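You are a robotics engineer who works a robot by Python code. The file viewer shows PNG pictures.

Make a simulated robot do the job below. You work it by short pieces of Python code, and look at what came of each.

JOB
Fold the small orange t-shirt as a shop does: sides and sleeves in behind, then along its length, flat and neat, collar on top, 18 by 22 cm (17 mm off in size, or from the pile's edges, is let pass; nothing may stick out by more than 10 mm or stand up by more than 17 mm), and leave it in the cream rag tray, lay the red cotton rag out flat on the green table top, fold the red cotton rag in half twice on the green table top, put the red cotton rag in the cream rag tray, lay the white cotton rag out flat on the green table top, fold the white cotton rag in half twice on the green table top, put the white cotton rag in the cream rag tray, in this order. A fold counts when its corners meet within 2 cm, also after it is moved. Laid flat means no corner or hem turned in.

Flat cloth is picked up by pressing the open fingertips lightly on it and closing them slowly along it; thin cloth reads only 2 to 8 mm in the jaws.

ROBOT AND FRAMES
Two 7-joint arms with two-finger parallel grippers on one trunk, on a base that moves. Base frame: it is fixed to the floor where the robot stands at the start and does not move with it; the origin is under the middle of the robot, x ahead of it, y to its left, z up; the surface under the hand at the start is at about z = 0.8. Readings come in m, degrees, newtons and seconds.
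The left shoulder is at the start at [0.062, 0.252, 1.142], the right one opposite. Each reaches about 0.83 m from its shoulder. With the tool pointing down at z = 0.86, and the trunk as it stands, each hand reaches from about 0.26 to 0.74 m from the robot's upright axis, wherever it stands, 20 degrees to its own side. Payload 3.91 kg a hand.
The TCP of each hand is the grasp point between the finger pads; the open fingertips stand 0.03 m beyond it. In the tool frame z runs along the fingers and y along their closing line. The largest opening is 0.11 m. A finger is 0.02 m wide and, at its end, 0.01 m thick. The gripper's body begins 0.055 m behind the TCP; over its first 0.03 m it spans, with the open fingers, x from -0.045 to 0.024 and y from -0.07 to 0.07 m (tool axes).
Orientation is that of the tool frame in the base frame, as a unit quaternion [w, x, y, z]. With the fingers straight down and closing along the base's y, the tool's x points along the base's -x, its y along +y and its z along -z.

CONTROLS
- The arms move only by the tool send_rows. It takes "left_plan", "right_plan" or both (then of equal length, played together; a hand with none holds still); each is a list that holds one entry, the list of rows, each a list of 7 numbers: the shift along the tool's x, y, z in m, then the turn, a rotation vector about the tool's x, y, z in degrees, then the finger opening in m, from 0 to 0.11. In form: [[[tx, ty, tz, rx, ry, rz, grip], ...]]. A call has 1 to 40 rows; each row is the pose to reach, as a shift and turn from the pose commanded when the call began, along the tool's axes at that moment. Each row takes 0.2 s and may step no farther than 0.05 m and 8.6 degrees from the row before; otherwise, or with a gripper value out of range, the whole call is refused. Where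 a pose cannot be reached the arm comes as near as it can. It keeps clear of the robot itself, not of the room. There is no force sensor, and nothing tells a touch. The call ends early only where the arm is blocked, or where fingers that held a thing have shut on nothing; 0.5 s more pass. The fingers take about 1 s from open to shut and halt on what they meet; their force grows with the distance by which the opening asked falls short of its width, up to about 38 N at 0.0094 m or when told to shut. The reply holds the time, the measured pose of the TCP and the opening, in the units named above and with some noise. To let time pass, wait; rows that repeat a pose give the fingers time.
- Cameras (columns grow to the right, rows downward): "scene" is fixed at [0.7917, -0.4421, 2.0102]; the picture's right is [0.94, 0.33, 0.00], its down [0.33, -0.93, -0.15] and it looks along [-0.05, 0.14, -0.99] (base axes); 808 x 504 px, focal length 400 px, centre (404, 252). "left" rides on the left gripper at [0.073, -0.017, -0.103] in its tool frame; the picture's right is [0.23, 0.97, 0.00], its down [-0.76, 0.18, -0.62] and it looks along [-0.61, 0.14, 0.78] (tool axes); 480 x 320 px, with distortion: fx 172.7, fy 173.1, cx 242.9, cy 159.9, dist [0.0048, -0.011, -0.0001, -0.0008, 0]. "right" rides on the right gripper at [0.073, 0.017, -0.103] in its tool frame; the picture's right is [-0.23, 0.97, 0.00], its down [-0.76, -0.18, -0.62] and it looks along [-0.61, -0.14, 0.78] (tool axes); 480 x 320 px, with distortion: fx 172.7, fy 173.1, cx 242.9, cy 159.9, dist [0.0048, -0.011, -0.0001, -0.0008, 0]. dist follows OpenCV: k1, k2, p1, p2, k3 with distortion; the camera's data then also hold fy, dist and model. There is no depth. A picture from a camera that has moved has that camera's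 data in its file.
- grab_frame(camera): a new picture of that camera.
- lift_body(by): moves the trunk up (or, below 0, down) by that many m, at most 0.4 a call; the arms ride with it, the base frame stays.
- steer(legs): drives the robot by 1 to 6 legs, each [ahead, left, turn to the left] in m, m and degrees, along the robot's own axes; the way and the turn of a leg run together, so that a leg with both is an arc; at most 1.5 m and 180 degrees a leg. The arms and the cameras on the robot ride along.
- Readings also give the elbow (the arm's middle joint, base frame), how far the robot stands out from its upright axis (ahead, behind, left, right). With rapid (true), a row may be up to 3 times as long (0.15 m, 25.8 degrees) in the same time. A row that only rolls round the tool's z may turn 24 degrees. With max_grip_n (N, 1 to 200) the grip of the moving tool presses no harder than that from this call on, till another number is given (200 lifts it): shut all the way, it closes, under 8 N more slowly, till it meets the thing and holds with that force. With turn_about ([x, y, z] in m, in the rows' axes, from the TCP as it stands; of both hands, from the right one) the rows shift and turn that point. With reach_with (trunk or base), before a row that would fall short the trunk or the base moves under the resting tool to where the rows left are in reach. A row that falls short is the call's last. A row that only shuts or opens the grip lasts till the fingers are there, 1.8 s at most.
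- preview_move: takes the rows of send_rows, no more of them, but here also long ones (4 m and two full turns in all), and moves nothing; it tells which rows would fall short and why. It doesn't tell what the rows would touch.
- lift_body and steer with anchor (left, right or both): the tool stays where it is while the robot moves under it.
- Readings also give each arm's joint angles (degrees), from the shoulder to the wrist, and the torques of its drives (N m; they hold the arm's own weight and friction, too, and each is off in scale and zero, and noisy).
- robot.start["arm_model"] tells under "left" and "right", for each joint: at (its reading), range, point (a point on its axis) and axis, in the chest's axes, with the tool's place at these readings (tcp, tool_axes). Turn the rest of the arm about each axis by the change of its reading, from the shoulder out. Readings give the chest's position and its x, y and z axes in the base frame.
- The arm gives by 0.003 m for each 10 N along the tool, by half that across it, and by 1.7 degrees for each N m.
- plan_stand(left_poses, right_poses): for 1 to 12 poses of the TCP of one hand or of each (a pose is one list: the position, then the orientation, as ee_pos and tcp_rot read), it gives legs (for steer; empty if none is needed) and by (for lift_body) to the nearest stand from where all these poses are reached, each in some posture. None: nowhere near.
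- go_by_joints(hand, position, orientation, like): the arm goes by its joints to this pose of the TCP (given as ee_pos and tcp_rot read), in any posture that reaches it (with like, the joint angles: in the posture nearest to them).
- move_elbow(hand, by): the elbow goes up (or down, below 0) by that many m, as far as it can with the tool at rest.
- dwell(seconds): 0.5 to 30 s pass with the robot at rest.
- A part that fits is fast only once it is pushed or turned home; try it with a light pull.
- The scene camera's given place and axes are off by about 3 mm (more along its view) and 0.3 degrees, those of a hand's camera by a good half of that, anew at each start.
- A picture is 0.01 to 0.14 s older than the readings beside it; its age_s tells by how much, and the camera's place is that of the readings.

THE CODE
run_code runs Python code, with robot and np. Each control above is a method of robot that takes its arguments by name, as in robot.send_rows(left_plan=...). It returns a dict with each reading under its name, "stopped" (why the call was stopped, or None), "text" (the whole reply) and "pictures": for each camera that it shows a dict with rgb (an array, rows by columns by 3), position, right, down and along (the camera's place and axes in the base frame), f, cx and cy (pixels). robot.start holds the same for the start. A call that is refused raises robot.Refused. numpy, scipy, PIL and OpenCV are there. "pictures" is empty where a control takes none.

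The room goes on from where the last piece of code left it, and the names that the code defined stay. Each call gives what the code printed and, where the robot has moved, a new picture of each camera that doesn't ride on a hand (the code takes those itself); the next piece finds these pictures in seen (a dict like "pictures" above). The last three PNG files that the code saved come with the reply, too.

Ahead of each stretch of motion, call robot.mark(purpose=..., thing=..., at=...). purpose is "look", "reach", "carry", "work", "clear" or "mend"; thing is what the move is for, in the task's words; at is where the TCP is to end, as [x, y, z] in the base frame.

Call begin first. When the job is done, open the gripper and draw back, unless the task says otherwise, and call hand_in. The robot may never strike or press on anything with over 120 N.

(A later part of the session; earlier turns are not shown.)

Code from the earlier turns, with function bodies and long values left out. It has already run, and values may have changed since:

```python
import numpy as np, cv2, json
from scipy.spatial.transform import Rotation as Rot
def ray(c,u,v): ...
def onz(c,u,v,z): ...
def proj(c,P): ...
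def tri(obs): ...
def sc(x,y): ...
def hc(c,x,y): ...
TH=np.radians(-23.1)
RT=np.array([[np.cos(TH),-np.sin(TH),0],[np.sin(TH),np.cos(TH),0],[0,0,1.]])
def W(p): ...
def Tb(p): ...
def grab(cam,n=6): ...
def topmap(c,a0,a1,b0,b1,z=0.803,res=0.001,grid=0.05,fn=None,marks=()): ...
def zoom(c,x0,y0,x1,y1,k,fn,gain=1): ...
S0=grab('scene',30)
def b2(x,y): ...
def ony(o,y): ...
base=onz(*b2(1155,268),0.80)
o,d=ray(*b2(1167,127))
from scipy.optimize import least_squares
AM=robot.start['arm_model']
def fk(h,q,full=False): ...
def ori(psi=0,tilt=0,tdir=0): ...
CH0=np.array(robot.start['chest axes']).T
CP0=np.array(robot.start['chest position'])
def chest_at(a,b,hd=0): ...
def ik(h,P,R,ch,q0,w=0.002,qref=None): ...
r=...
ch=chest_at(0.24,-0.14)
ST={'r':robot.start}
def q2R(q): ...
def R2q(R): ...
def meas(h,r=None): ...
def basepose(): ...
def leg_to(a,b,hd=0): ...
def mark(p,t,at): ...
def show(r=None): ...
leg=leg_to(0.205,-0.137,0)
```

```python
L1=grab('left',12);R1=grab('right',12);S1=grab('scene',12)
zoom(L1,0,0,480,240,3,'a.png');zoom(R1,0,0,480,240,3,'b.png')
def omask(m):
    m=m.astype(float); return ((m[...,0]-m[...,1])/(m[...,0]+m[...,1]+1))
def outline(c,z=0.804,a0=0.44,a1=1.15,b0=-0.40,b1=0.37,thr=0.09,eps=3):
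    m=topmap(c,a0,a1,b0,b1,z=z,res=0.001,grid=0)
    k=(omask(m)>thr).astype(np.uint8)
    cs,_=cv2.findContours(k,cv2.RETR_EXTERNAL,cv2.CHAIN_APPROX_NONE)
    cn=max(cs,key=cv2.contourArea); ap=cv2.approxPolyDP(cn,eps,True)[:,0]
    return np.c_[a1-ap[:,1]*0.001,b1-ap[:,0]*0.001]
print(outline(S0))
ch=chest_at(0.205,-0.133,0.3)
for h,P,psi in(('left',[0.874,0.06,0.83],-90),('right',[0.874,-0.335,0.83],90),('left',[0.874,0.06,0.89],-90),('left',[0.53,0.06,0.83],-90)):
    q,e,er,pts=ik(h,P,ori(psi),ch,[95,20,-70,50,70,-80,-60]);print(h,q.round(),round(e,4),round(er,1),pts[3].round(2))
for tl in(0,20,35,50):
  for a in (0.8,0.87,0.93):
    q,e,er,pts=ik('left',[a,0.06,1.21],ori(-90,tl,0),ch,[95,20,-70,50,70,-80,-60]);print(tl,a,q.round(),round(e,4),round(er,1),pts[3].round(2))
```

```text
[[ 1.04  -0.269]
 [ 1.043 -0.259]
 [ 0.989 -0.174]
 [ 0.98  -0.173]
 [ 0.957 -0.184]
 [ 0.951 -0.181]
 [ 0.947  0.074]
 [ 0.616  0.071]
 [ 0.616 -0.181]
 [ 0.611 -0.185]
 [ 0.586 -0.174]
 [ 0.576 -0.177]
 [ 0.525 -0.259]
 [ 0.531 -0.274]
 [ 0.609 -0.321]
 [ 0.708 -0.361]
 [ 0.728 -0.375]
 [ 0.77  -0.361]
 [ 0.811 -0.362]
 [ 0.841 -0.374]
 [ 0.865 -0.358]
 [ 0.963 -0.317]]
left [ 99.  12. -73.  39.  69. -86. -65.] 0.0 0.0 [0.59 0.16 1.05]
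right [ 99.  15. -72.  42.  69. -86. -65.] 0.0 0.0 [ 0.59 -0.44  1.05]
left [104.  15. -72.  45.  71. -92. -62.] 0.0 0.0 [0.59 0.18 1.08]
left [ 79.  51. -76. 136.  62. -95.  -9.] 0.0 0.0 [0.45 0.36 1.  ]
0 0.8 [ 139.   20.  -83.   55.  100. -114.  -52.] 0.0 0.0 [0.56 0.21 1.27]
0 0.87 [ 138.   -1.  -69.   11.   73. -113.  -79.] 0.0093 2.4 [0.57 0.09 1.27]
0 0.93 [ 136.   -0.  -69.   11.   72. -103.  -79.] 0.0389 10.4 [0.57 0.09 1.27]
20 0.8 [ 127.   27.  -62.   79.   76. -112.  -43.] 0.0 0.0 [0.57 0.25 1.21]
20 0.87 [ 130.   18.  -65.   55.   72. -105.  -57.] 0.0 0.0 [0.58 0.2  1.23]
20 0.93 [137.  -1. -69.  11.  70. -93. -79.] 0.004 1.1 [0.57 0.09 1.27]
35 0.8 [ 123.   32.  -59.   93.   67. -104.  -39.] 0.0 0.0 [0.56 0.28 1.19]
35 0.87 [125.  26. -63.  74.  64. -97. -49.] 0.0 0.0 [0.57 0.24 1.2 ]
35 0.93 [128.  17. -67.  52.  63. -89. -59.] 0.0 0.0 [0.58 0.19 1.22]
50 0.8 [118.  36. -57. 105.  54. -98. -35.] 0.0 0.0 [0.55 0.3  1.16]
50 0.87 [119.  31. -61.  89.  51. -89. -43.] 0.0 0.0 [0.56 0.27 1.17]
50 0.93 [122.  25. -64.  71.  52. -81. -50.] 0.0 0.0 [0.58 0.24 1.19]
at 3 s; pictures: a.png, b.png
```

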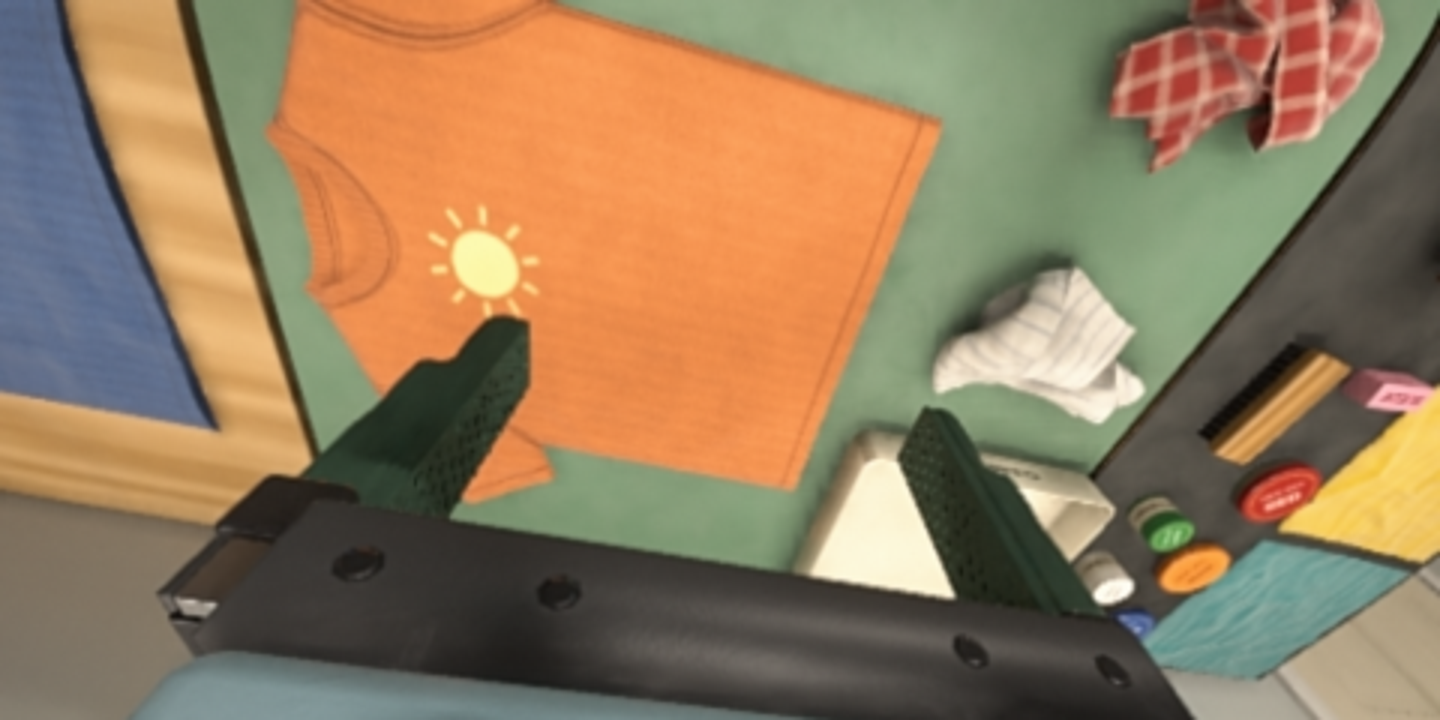

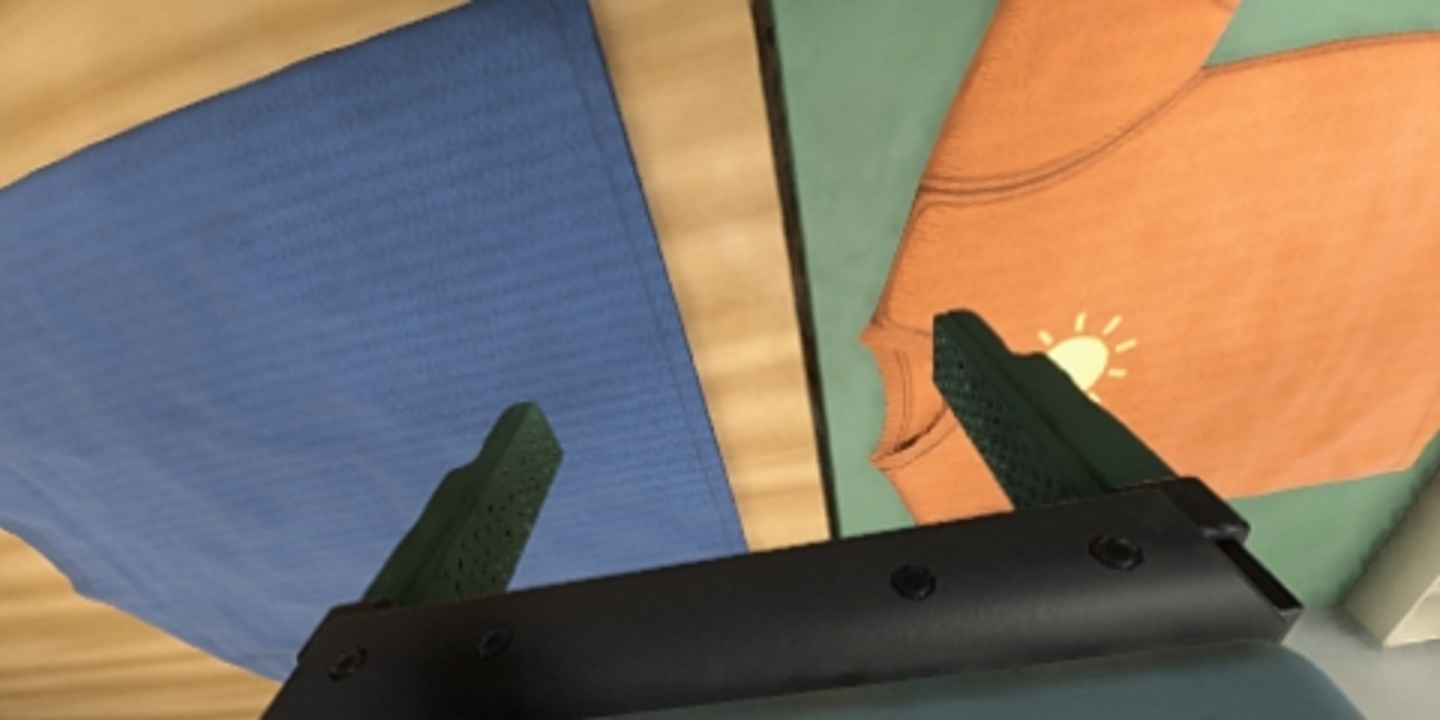

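```python
CMD={}
def sync(h=None):
    for k in([h] if h else['left','right']):
        p,R=meas(k); CMD[k]=[p,R,CMD[k][2] if k in CMD else ST['r'][k+'_opening']]
def gbj(h,P,R,like=None):
    kw=dict(hand=h,position=[float(x) for x in W(P)],orientation=R2q(RT@R))
    if like is not None: kw['like']=[float(x) for x in like]
    ST['r']=robot.go_by_joints(**kw)
    p,Rm=meas(h)
    g=CMD[h][2]
    if np.linalg.norm(p-P)<0.004: CMD[h]=[np.array(P,float),R,g]
    else: sync(h)
sync()
mark('reach','small orange t-shirt',[0.874,0.058,0.89])
gbj('left',[0.874,0.058,0.89],ori(-90),[104,15,-72,45,71,-92,-62]);show()
mark('reach','small orange t-shirt',[0.876,-0.336,0.89])
gbj('right',[0.876,-0.336,0.89],ori(90),[104,17,-72,47,71,-92,-62]);show()
L2=grab('left',8);R2=grab('right',8)
zoom(L2,0,0,480,240,3,'a.png');zoom(R2,0,0,480,240,3,'b.png')
```

```text
t 8.6 stopped None base [ 0.205 -0.133  0.3  ] chest [ 0.249 -0.136  1.151]
  left [0.8745 0.0579 0.8899] z [ 0.  0. -1.] x [0. 1. 0.] open 0.1099 q [103.2, 14.4, -70.1, 44.5, 69.3, -92.3, -62.9] elb [0.59 0.17 1.08]
  right [ 0.6362 -0.4522  1.0482] z [-0.  0. -1.] x [-1.   -0.01  0.  ] open 0.1099 q [-8.7, 124.9, 38.9, 116.9, 114.9, -76.5, 44.9] elb [ 0.41 -0.65  1.3 ]
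t 13.6 stopped None base [ 0.205 -0.133  0.3  ] chest [ 0.249 -0.135  1.151]
  left [0.8745 0.0579 0.8898] z [ 0.  0. -1.] x [0. 1. 0.] open 0.1099 q [103.3, 14.4, -70.3, 44.6, 69.5, -92.2, -62.9] elb [0.59 0.17 1.08]
  right [ 0.8763 -0.336   0.8897] z [-0. -0. -1.] x [ 0. -1.  0.] open 0.1099 q [102.2, 15.5, -67.4, 45.1, 67.1, -93.3, -63.7] elb [ 0.59 -0.45  1.07]
at 14 s; pictures: scene, a.png, b.png
```

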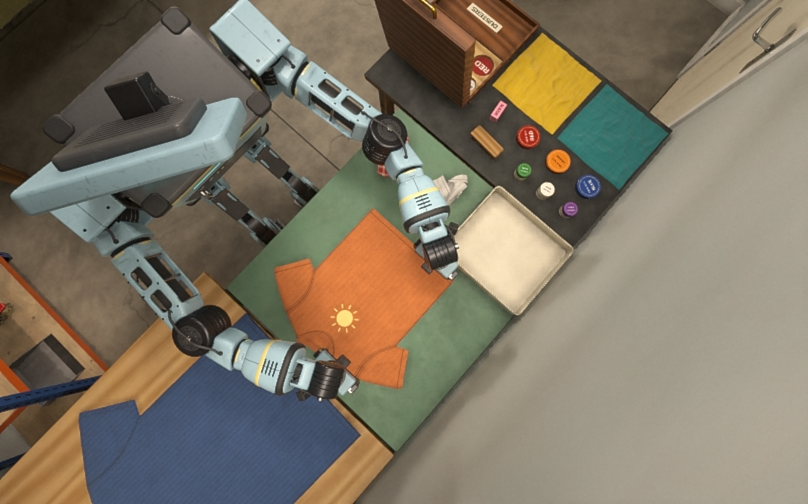

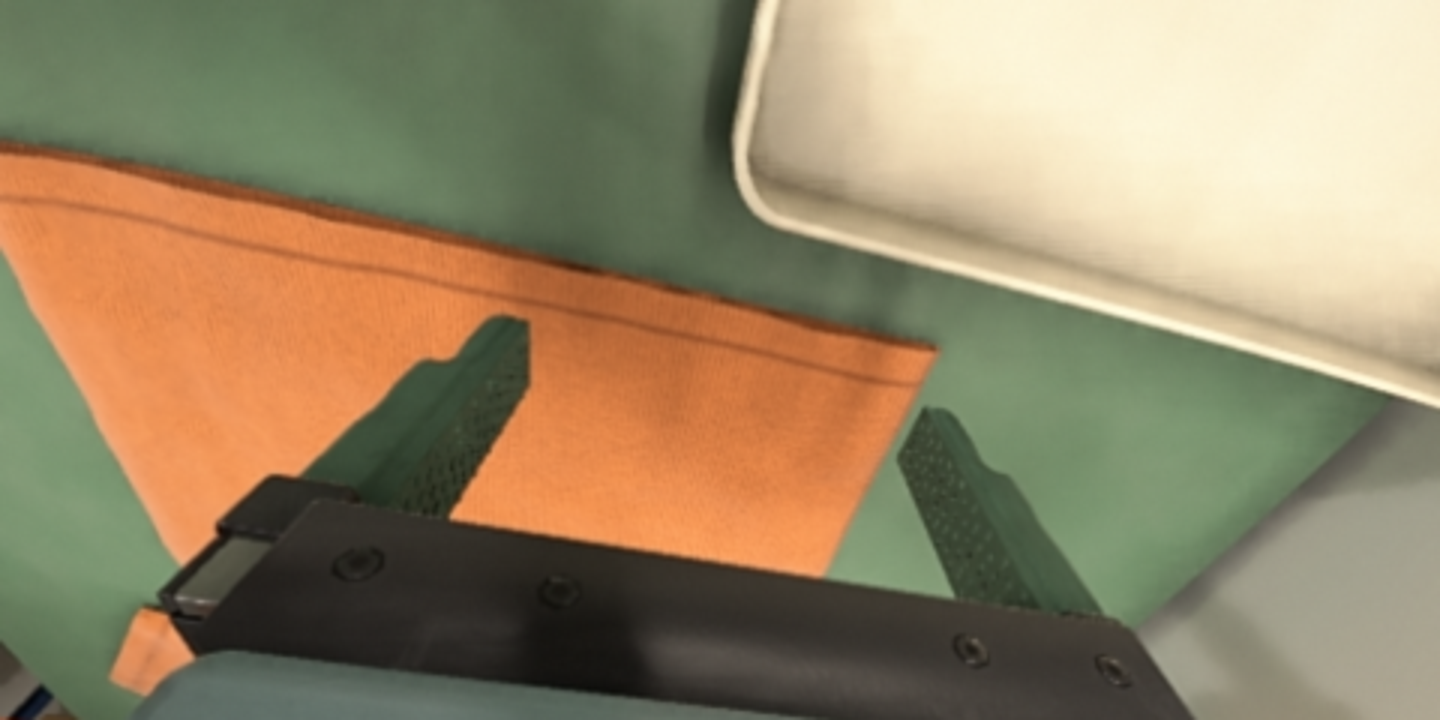

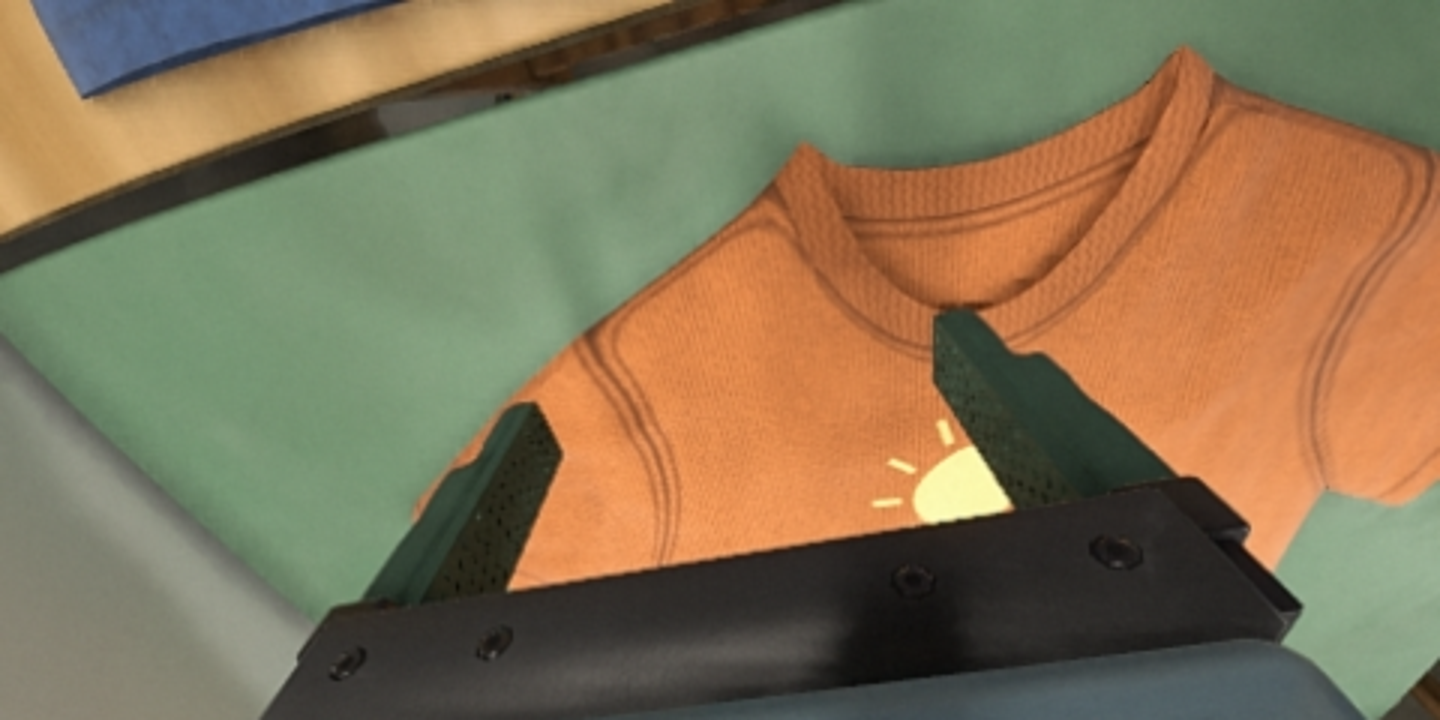

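```python
S2=grab('scene',10)
topmap(S0,0.3,1.2,-1.2,-0.35,z=0.806,res=0.001,fn='a.png')
topmap(S2,0.3,1.2,-1.2,-0.35,z=0.806,res=0.001,fn='b.png')
print(ST['r']['text'])
```

```text
time: 13.6
left_ee_pos: [0.8271, -0.2898, 0.8898]
left_tcp_rot: [0.0, 0.835, 0.55, 0.001]
left_opening: 0.1099
left_joint angles: [103.3, 14.4, -70.3, 44.6, 69.5, -92.2, -62.9]
left_joint torques: [23.5, 1.4, 5.14, 2.81, -0.04, 0.03, -0.08]
left_elbow: [0.6091, -0.0709, 1.078]
right_ee_pos: [0.6742, -0.6529, 0.8897]
right_tcp_rot: [-0.001, -0.553, 0.833, 0.0]
right_opening: 0.1099
right_joint angles: [102.2, 15.5, -67.4, 45.1, 67.1, -93.3, -63.7]
right_joint torques: [17.88, 0.74, 5.08, 1.85, -0.02, 0.07, -0.03]
right_elbow: [0.366, -0.643, 1.074]
trunk travel left (down, up): [-0.405, 0.109]
robot x, y, heading: [0.1362, -0.2031, -22.8]
stands out: [0.74, 0.29, 0.38, 0.39]
chest position: [0.1756, -0.2222, 1.1512]
chest axes: [[0.8266, -0.3478, -0.4425], [0.3878, 0.9217, -0.0001], [0.4079, -0.1716, 0.8968]]
at 14 s; pictures: a.png, b.png
```

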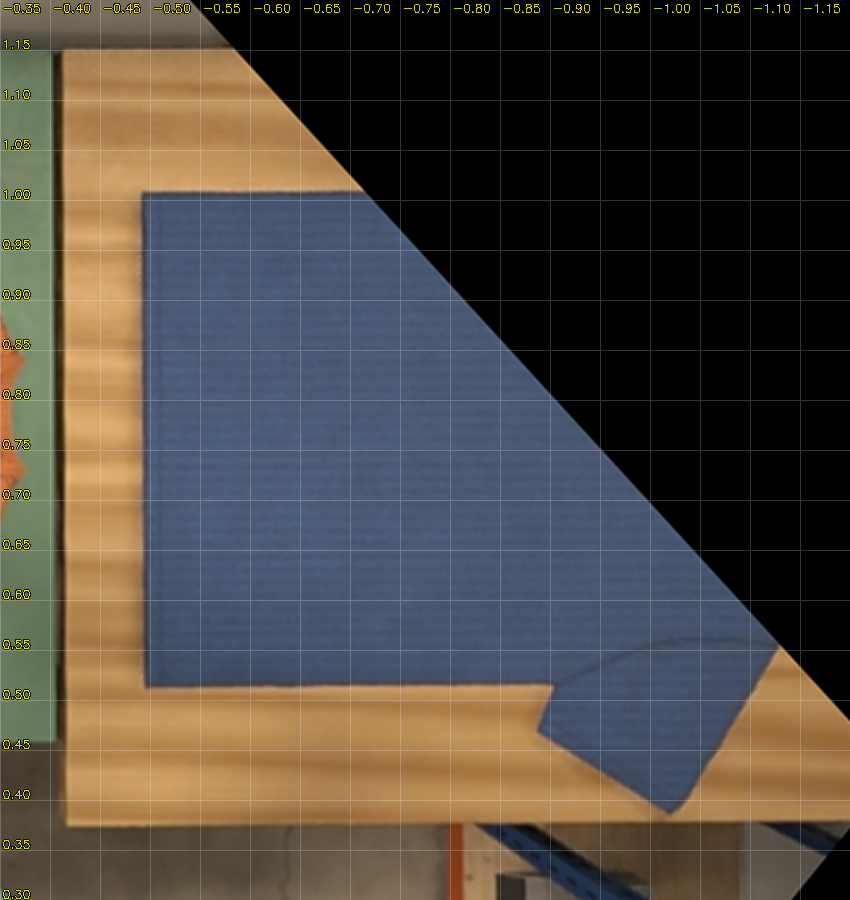

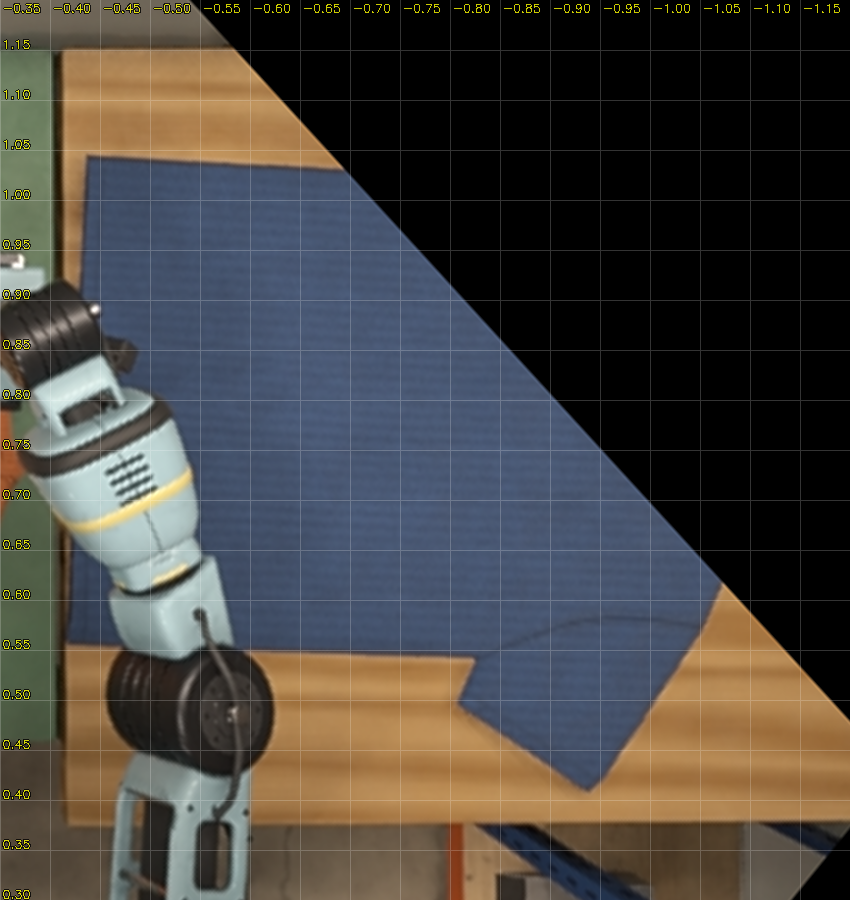

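```python
def h3(c,x,y): return (c,(x+.5)/3-.5,(y+.5)/3-.5)
def T3(obs):
    P,e=tri(obs); return Tb(P).round(4),e
def sT(c,a,b,z): u,v=proj(c,W([a,b,z])); return (c,u,v)
print('hemF',T3([h3(L2,937,348),h3(L1,795,489)]),T3([h3(L2,937,348),sT(S0,0.949,0.074,0.804)]),Tb(onz(*h3(L2,937,348),0.803)))
print('colF',T3([h3(R2,805,143),h3(R1,871,459)]),T3([h3(R2,805,143),sT(S0,0.840,-0.376,0.804)]),Tb(onz(*h3(R2,805,143),0.803)))
print('colN',T3([h3(R2,1185,45),h3(R1,861,336)]),T3([h3(R2,1185,45),sT(S0,0.728,-0.377,0.804)]),Tb(onz(*h3(R2,1185,45),0.803)))
print('blue',T3([h3(R2,85,98),sT(S2,1.044,-0.436,0.806)]))
print('trayrim',T3([h3(L2,750,210),sT(S0,0.858,0.127,0.803)]))
def rows_for(h,traj):
    p0,R0_,_=CMD[h]; out=[]
    for P,R,g in traj:
        out.append([float(x) for x in np.r_[R0_.T@(np.array(P)-p0),np.degrees(Rot.from_matrix(R0_.T@R).as_rotvec()),np.clip(g,0,0.11)]])
    return out
def slerp(Ra,Rb,t): return Ra@Rot.from_rotvec(t*Rot.from_matrix(Ra.T@Rb).as_rotvec()).as_matrix()
def seg(st,P=None,R=None,g=None,n=None,v=0.035,w=7.5):
    p0,R0_,g0=st; P=p0 if P is None else np.array(P,float); R=R0_ if R is None else R; g=g0 if g is None else g
    if n is None: n=max(1,int(np.ceil(np.linalg.norm(P-p0)/v)),int(np.ceil(np.degrees(np.linalg.norm(Rot.from_matrix(R0_.T@R).as_rotvec()))/w)))
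    return [[p0+(P-p0)*t,slerp(R0_,R,t),g0+(g-g0)*t] for t in np.arange(1,n+1)/n]
def path(h,*steps):
    tr=[];st=CMD[h]
    for s in steps:
        tr+=seg(st,**s); st=tr[-1]
    return tr
def pad(T):
    n=max(len(t) for t in T.values())
    return {h:t+[t[-1]]*(n-len(t)) for h,t in T.items()},n
def preview(**T):
    T,n=pad(T); idx=list(range(n)) if n<=40 else list(np.linspace(0,n-1,40).round().astype(int))
    r=robot.preview_move(**{h+'_plan':[rows_for(h,[t[i] for i in idx])] for h,t in T.items()}); print(r['text'][:900]); return r
def go(kw={},quiet=False,**T):
    T,n=pad(T)
    for i in range(0,n,40):
        r=robot.send_rows(**{h+'_plan':[rows_for(h,t[i:i+40])] for h,t in T.items()},**kw); ST['r']=r
        for h,t in T.items(): e=t[i:i+40][-1]; CMD[h]=[np.array(e[0],float),e[1],e[2]]
        if r['stopped']:
            print('STOPPED',r['stopped']); print(r['text']); sync(); return False
    if not quiet:
        for h in T:
            p,R=meas(h); print(h,'t',r['time'],p.round(4),'err mm',((p-CMD[h][0])*1000).round(1),'deg',np.degrees(Rot.from_matrix(R@CMD[h][1].T).as_rotvec()).round(1),'open',r[h+'_opening'],'q',np.round(r[h+'_joint angles']).astype(int),'tq',r[h+'_joint torques'][:6])
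    extra=[l for l in r['text'].split('\n') if not any(l.startswith(k) for k in('time','left_','right_','trunk travel','robot x','stands','chest'))]
    if extra: print(extra)
    return True
tr=path('right',dict(P=[0.78,-0.59,0.875],R=ori(60)),dict(P=[0.78,-0.59,0.846],n=2))
preview(right=tr+seg(tr[-1],P=[0.746,-0.658,0.835]))
```

```text
hemF (array([0.9555, 0.0643, 0.8009]), [0.0006, 0.0006]) (array([0.9476, 0.071 , 0.8192]), [0.0011, 0.0011]) [0.9551 0.0647 0.803 ]
colF (array([ 0.8408, -0.3802,  0.7977]), [0.0047, 0.0047]) (array([ 0.8388, -0.3824,  0.7763]), [0.0002, 0.0002]) [ 0.8417 -0.3856  0.803 ]
colN (array([ 0.7293, -0.3815,  0.799 ]), [0.0042, 0.0042]) (array([ 0.7244, -0.3827,  0.7884]), [0.0023, 0.0023]) [ 0.7326 -0.3862  0.803 ]
blue (array([ 1.0445, -0.442 ,  0.8073]), [0.0061, 0.0061])
trayrim (array([0.8631, 0.111 , 0.8927]), [0.002, 0.002])
every row is in reach
at 14 s; pictures: scene
```

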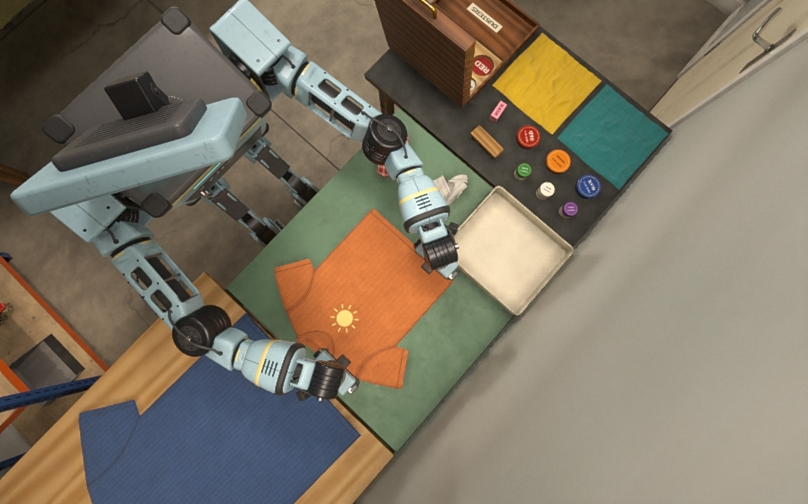

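```python
mark('mend','blue t-shirt',[0.78,-0.59,0.836])
go(right=path('right',dict(P=[0.78,-0.59,0.875],R=ori(75)),dict(P=[0.78,-0.59,0.844],n=2)))
def touch(h,zmin,step=0.002,thr=2.0):
    tq0=ST['r'][h+'_joint torques'][0]
    while CMD[h][0][2]-step>=zmin-1e-6:
        go(**{h:path(h,dict(P=CMD[h][0]-[0,0,step],n=1))})
        if abs(ST['r'][h+'_joint torques'][0]-tq0)>thr: break
touch('right',0.832)
R3=grab('right',4);zoom(R3,0,0,480,240,3,'b.png')
```

```text
right t 16.1 [ 0.7797 -0.591   0.8445] err mm [-0.3 -1.   0.5] deg [ 0.1 -0.1 -0.2] open 0.1099 q [ 88  52 -62  69  73 -88 -62] tq [13.4, 5.84, 6.8, 0.84, -0.05, 0.01]
["right joints allow a turn about the tool's z of: [240.0, -110.0]"]
right t 16.6 [ 0.7804 -0.5908  0.8417] err mm [ 0.4 -0.8 -0.3] deg [ 0.1 -0.1 -0.2] open 0.1099 q [ 88  52 -62  69  73 -88 -62] tq [13.59, 5.88, 6.81, 1.2, -0.03, -0.01]
["right joints allow a turn about the tool's z of: [240.0, -110.0]"]
right t 17.1 [ 0.7804 -0.5908  0.8405] err mm [ 0.4 -0.8  0.5] deg [ 0.1 -0.1 -0.2] open 0.1099 q [ 88  52 -62  69  73 -88 -62] tq [13.23, 5.69, 7.06, 0.79, -0.08, 0.07]
["right joints allow a turn about the tool's z of: [240.0, -110.0]"]
right t 17.6 [ 0.7797 -0.5903  0.8381] err mm [-0.3 -0.3  0.1] deg [ 0.1 -0.1 -0.2] open 0.1099 q [ 88  52 -62  69  73 -88 -62] tq [13.27, 5.93, 6.75, 1.0, -0.01, -0.03]
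["right joints allow a turn about the tool's z of: [240.0, -110.0]"]
right t 18.1 [ 0.7797 -0.59    0.8368] err mm [-0.3 -0.   0.8] deg [ 0.1 -0.1 -0.2] open 0.1099 q [ 88  52 -62  69  73 -88 -62] tq [12.98, 5.7, 6.33, 1.1, -0.11, -0.03]
["right joints allow a turn about the tool's z of: [240.0, -110.0]"]
right t 18.5 [ 0.78   -0.5901  0.8363] err mm [ 0.  -0.1  2.3] deg [ 0.1 -0.1 -0.2] open 0.1099 q [ 88  52 -62  68  72 -88 -62] tq [11.72, 6.05, 5.67, 1.27, 0.0, 0.22]
["right joints allow a turn about the tool's z of: [240.0, -110.0]"]
right t 18.9 [ 0.7801 -0.5903  0.8359] err mm [ 0.1 -0.3  3.9] deg [ 0.  -0.2 -0.2] open 0.1099 q [ 88  52 -62  68  72 -88 -62] tq [10.34, 4.44, 5.25, 0.62, -0.03, 0.34]
["right joints allow a turn about the tool's z of: [240.0, -110.0]"]
at 19 s; pictures: scene, b.png
```

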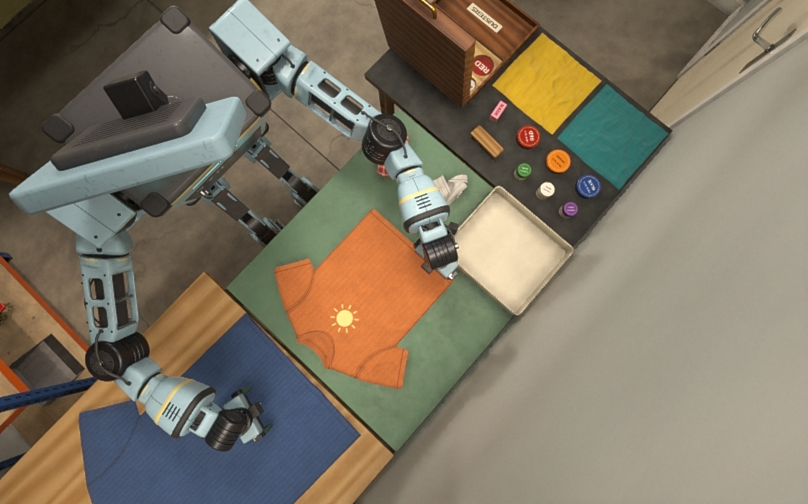

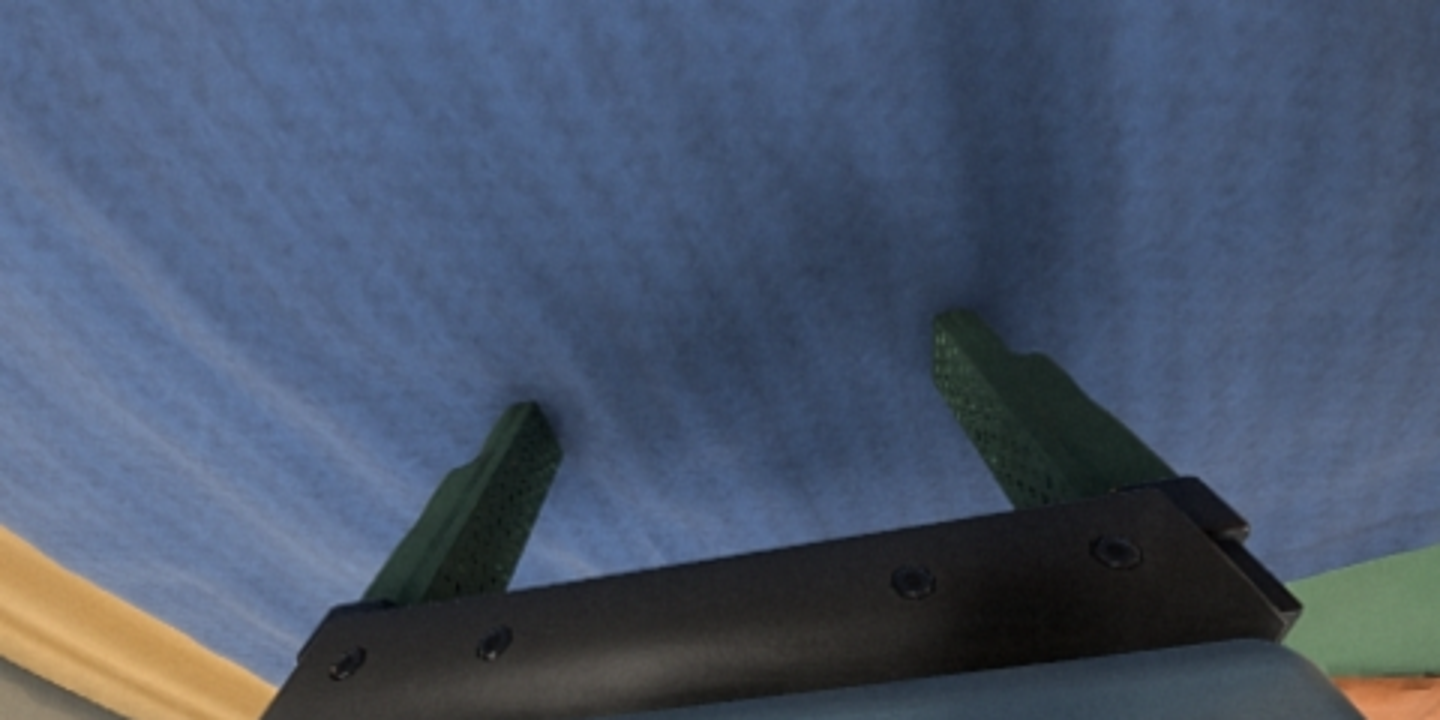

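```python
mark('mend','blue t-shirt',[0.746,-0.658,0.832])
go(right=path('right',dict(P=[0.746,-0.658,0.832],R=ori(77.6),n=7)))
S3=grab('scene',4);topmap(S3,0.3,1.2,-1.2,-0.35,z=0.806,res=0.001,fn='b.png')
```

```text
right t 20.7 [ 0.747  -0.6565  0.8361] err mm [1.  1.5 4.1] deg [ 0.3 -0.4 -0.2] open 0.1099 q [ 84  60 -60  69  75 -86 -72] tq [9.06, 9.3, 4.89, -0.42, -0.44, -0.17]
["right joints allow a turn about the tool's z of: [240.0, -100.0]"]
at 21 s; pictures: scene, b.png
```

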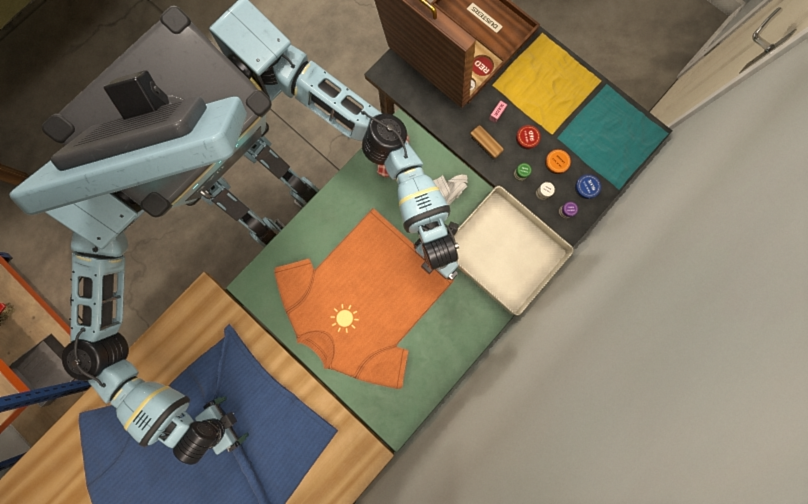

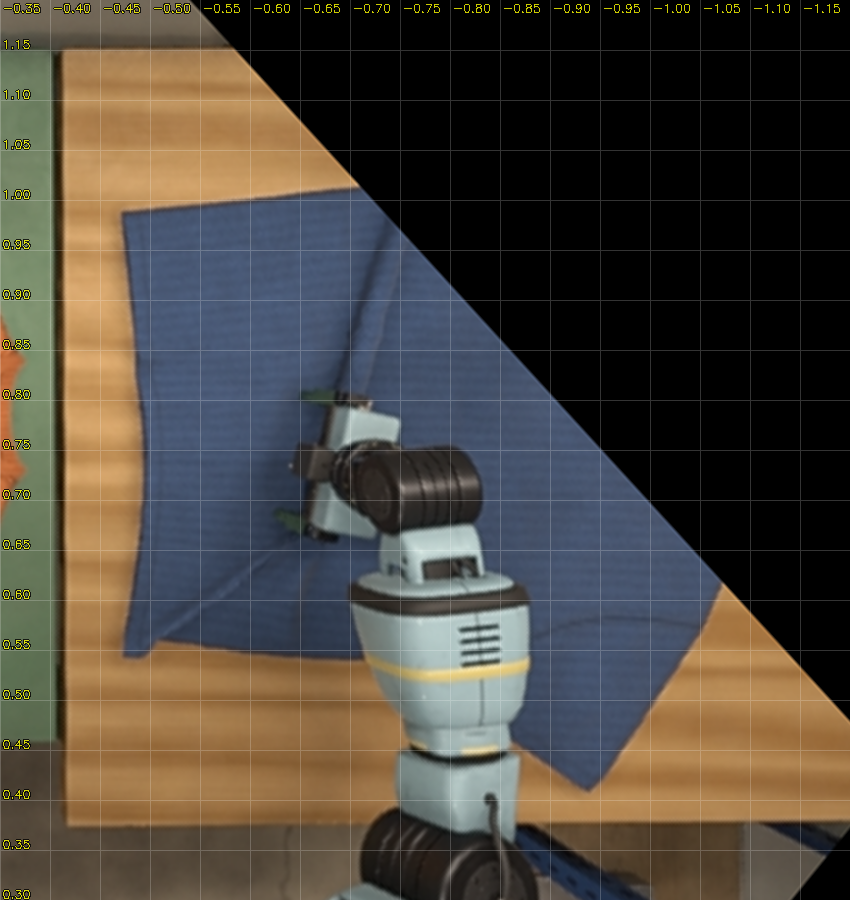

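```python
for tl in(35,45,55):
  for P in([0.74,-0.93],[0.715,-1.0],[0.70,-1.04]):
    R=ori(40,tl,-50); tip=np.array([*P,0.806]); p=tip-0.03*R[:,2]
    q,e,er,pts=ik('right',p,R,ch,ST['r']['right_joint angles']);print(tl,P,q.round(),round(e,4),round(er,1),pts[3].round(2))
R=ori(-50,50,-50)
print(R)
for tl in(45,55):
  for P in([0.74,-0.93],[0.715,-1.0],[0.70,-1.04]):
    R=ori(130,tl,-50); tip=np.array([*P,0.806]); p=tip-0.03*R[:,2]
    q,e,er,pts=ik('right',p,R,ch,ST['r']['right_joint angles']);print(tl,P,q.round(),round(e,4),round(er,1),pts[3].round(2),R[:,0].round(2))
```

```text
35 [0.74, -0.93] [ 78.  67. -58.  45.  63. -46. -55.] 0.0 0.0 [ 0.4  -0.68  1.06]
35 [0.715, -1.0] [ 88.  57. -56.  11.  76. -41. -88.] 0.0075 1.3 [ 0.45 -0.65  1.06]
35 [0.7, -1.04] [ 85.  60. -53.  11.  79. -38. -92.] 0.0257 4.2 [ 0.44 -0.66  1.06]
45 [0.74, -0.93] [ 69.  71. -56.  56.  48. -38. -36.] 0.0 0.0 [ 0.37 -0.69  1.06]
45 [0.715, -1.0] [ 74.  66. -56.  32.  68. -31. -66.] 0.0 0.0 [ 0.4  -0.68  1.05]
45 [0.7, -1.04] [ 81.  59. -51.  11.  82. -28. -94.] 0.0105 1.3 [ 0.44 -0.66  1.05]
55 [0.74, -0.93] [ 57.  71. -47.  62.  25. -35. -16.] 0.0 0.0 [ 0.35 -0.69  1.04]
55 [0.715, -1.0] [ 62.  69. -49.  43.  42. -22. -38.] 0.0 0.0 [ 0.37 -0.69  1.04]
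55 [0.7, -1.04] [ 72.  62. -52.  19.  79. -17. -83.] 0.0002 0.0 [ 0.41 -0.67  1.03]
[[-0.4132  0.766   0.4924]
 [ 0.4924  0.6428 -0.5868]
 [-0.766   0.     -0.6428]]
45 [0.74, -0.93] [  78.   72.  -72.   56.   51.  -35. -122.] 0.0 0.0 [ 0.38 -0.69  1.07] [ 0.45 -0.54  0.71]
45 [0.715, -1.0] [  77.   67.  -64.   33.   72.  -29. -155.] 0.0001 0.0 [ 0.4  -0.68  1.05] [ 0.45 -0.54  0.71]
45 [0.7, -1.04] [  82.   64.  -70.   20.   89.  -26. -171.] 0.0118 2.1 [ 0.42 -0.67  1.05] [ 0.45 -0.54  0.71]
55 [0.74, -0.93] [ 73.  74. -72.  62.  26. -32. -96.] 0.0 0.0 [ 0.36 -0.7   1.07] [ 0.37 -0.44  0.82]
55 [0.715, -1.0] [  76.   71.  -76.   43.   45.  -18. -116.] 0.0001 0.0 [ 0.38 -0.69  1.06] [ 0.37 -0.44  0.82]
55 [0.7, -1.04] [  73.   63.  -57.   20.   81.  -16. -170.] 0.0006 0.1 [ 0.41 -0.67  1.03] [ 0.37 -0.44  0.82]
at 21 s; pictures: none, as the robot has not moved
```

```python
Rm=ori(125,48,-55)
def tip2tcp(tip,R): return np.array(tip,float)-0.03*R[:,2]
p1=tip2tcp([0.738,-0.945,0.817],Rm);p2=tip2tcp([0.713,-1.015,0.810],Rm)
tr=path('right',dict(P=[0.746,-0.66,0.875],n=2),dict(P=p1+[0,0,0.035],R=Rm),dict(P=p1,n=2))
preview(right=tr+seg(tr[-1],P=p2))
```

```text
every row is in reach
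at 21 s; pictures: scene
```

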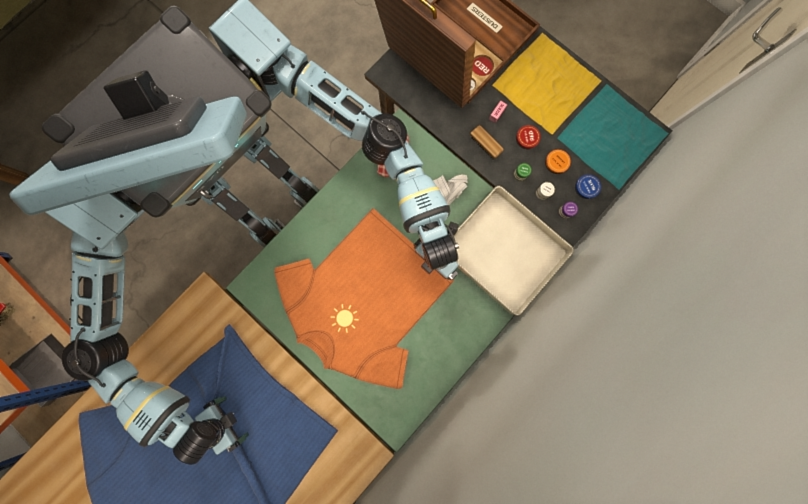

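```python
mark('mend','blue t-shirt',p1)
go(right=tr)
R3=grab('right',4);zoom(R3,0,0,480,240,3,'b.png')
topmap(R3,0.3,1.2,-1.4,-0.7,z=0.806,res=0.001,fn='a.png')
```

```text
right t 24.0 [ 0.7254 -0.9274  0.8378] err mm [ 0.2 -0.6  0.7] deg [0.1 0.3 0.1] open 0.1099 q [  79   72  -72   56   44  -38 -114] tq [9.17, 13.43, 6.1, -0.87, -0.33, 0.19]
["right joints allow a turn about the tool's z of: [360.0, -60.0]"]
at 24 s; pictures: scene, b.png, a.png
```

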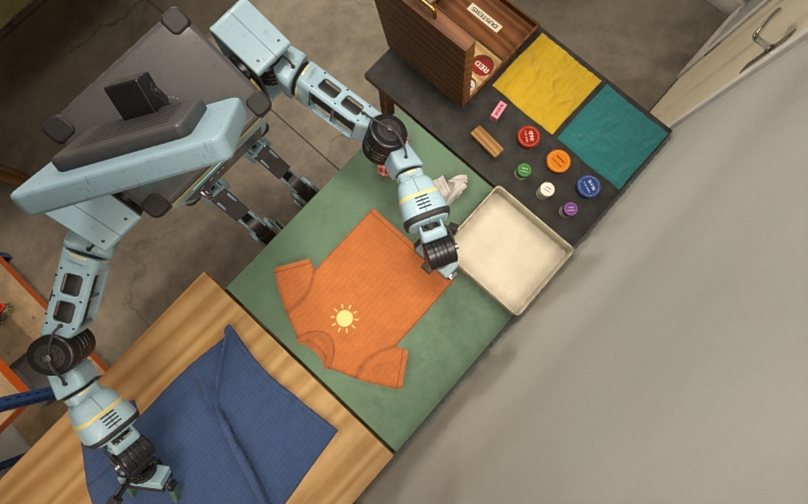

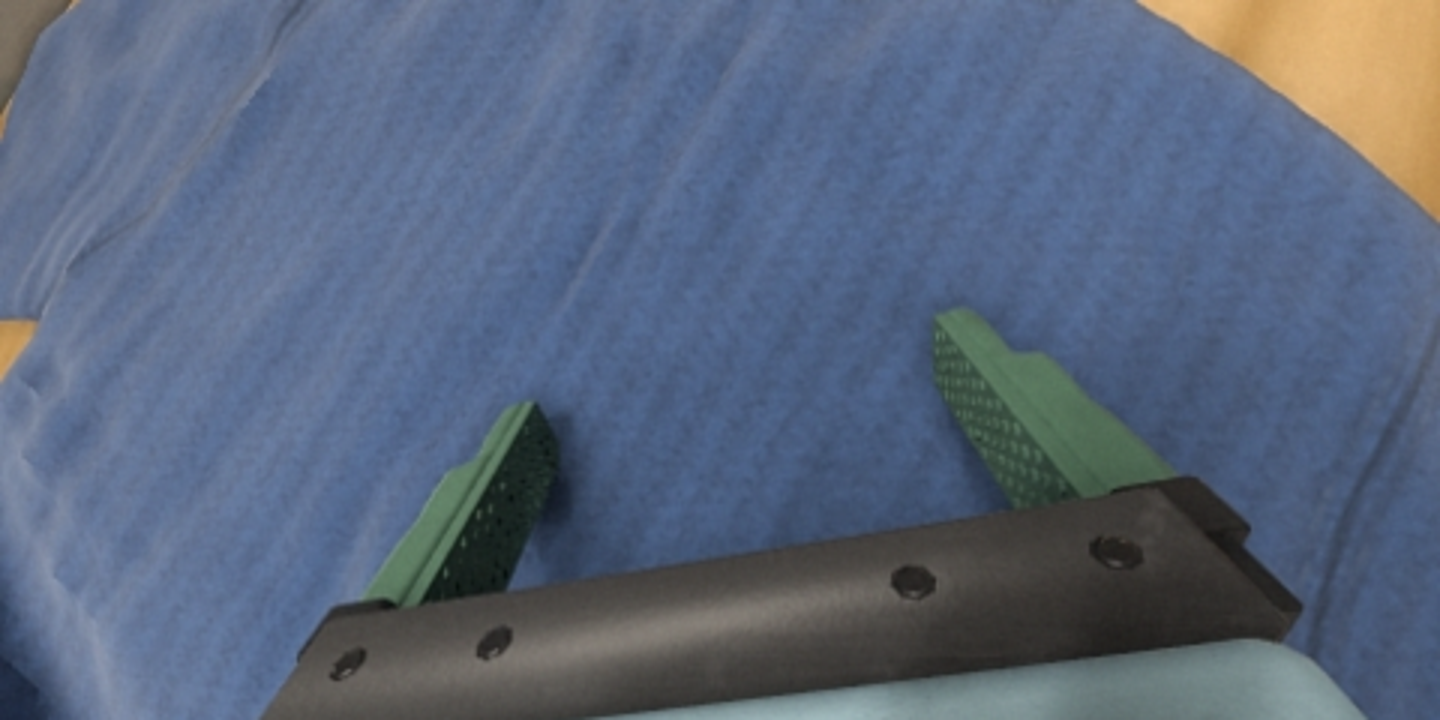

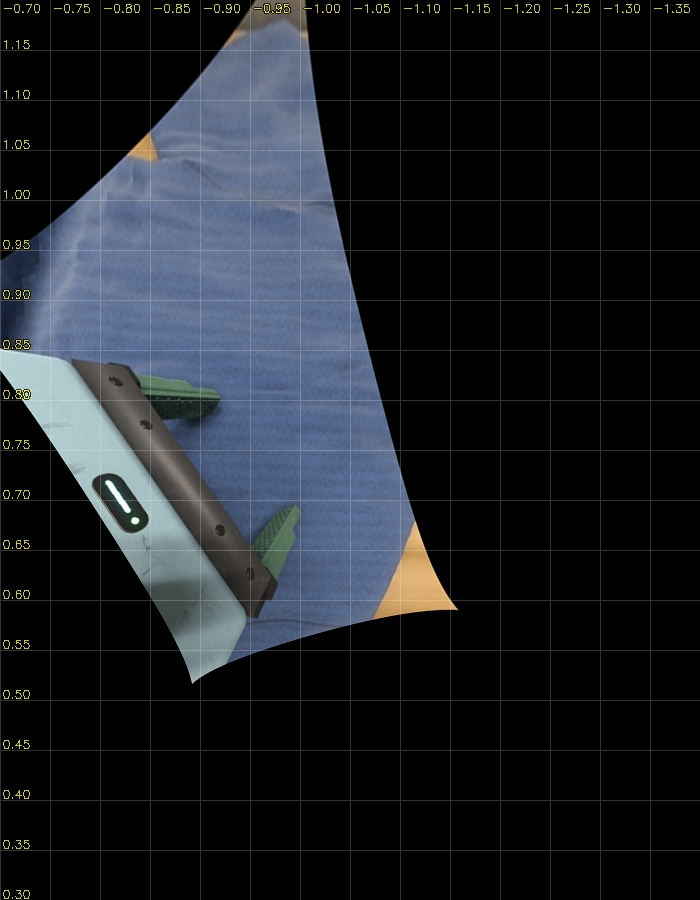

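```python
go(right=path('right',dict(P=tip2tcp([0.738,-0.945,0.8095],Rm),n=2)))
mark('mend','blue t-shirt',p2)
go(right=path('right',dict(P=tip2tcp([0.713,-1.015,0.8095],Rm),n=6)))
S3=grab('scene',4);topmap(S3,0.3,1.2,-1.2,-0.35,z=0.806,res=0.001,fn='a.png')
R3=grab('right',4);zoom(R3,0,0,480,240,3,'b.png')
```

```text
right t 24.6 [ 0.7251 -0.9274  0.833 ] err mm [-0.1 -0.6  3.4] deg [ 0.  -0.4  0. ] open 0.1099 q [  79   71  -72   55   44  -37 -113] tq [6.51, 11.02, 4.45, -0.74, -0.11, -0.15]
["right joints allow a turn about the tool's z of: [360.0, -60.0]"]
right t 26.3 [ 0.7007 -0.9963  0.8332] err mm [0.4 0.5 3.6] deg [ 0.1 -0.6  0.3] open 0.1099 q [  80   66  -69   31   66  -27 -143] tq [7.22, 12.33, 2.87, -2.13, -0.15, -0.26]
["right joints allow a turn about the tool's z of: [330.0, -30.0]"]
at 27 s; pictures: scene, a.png, b.png
```

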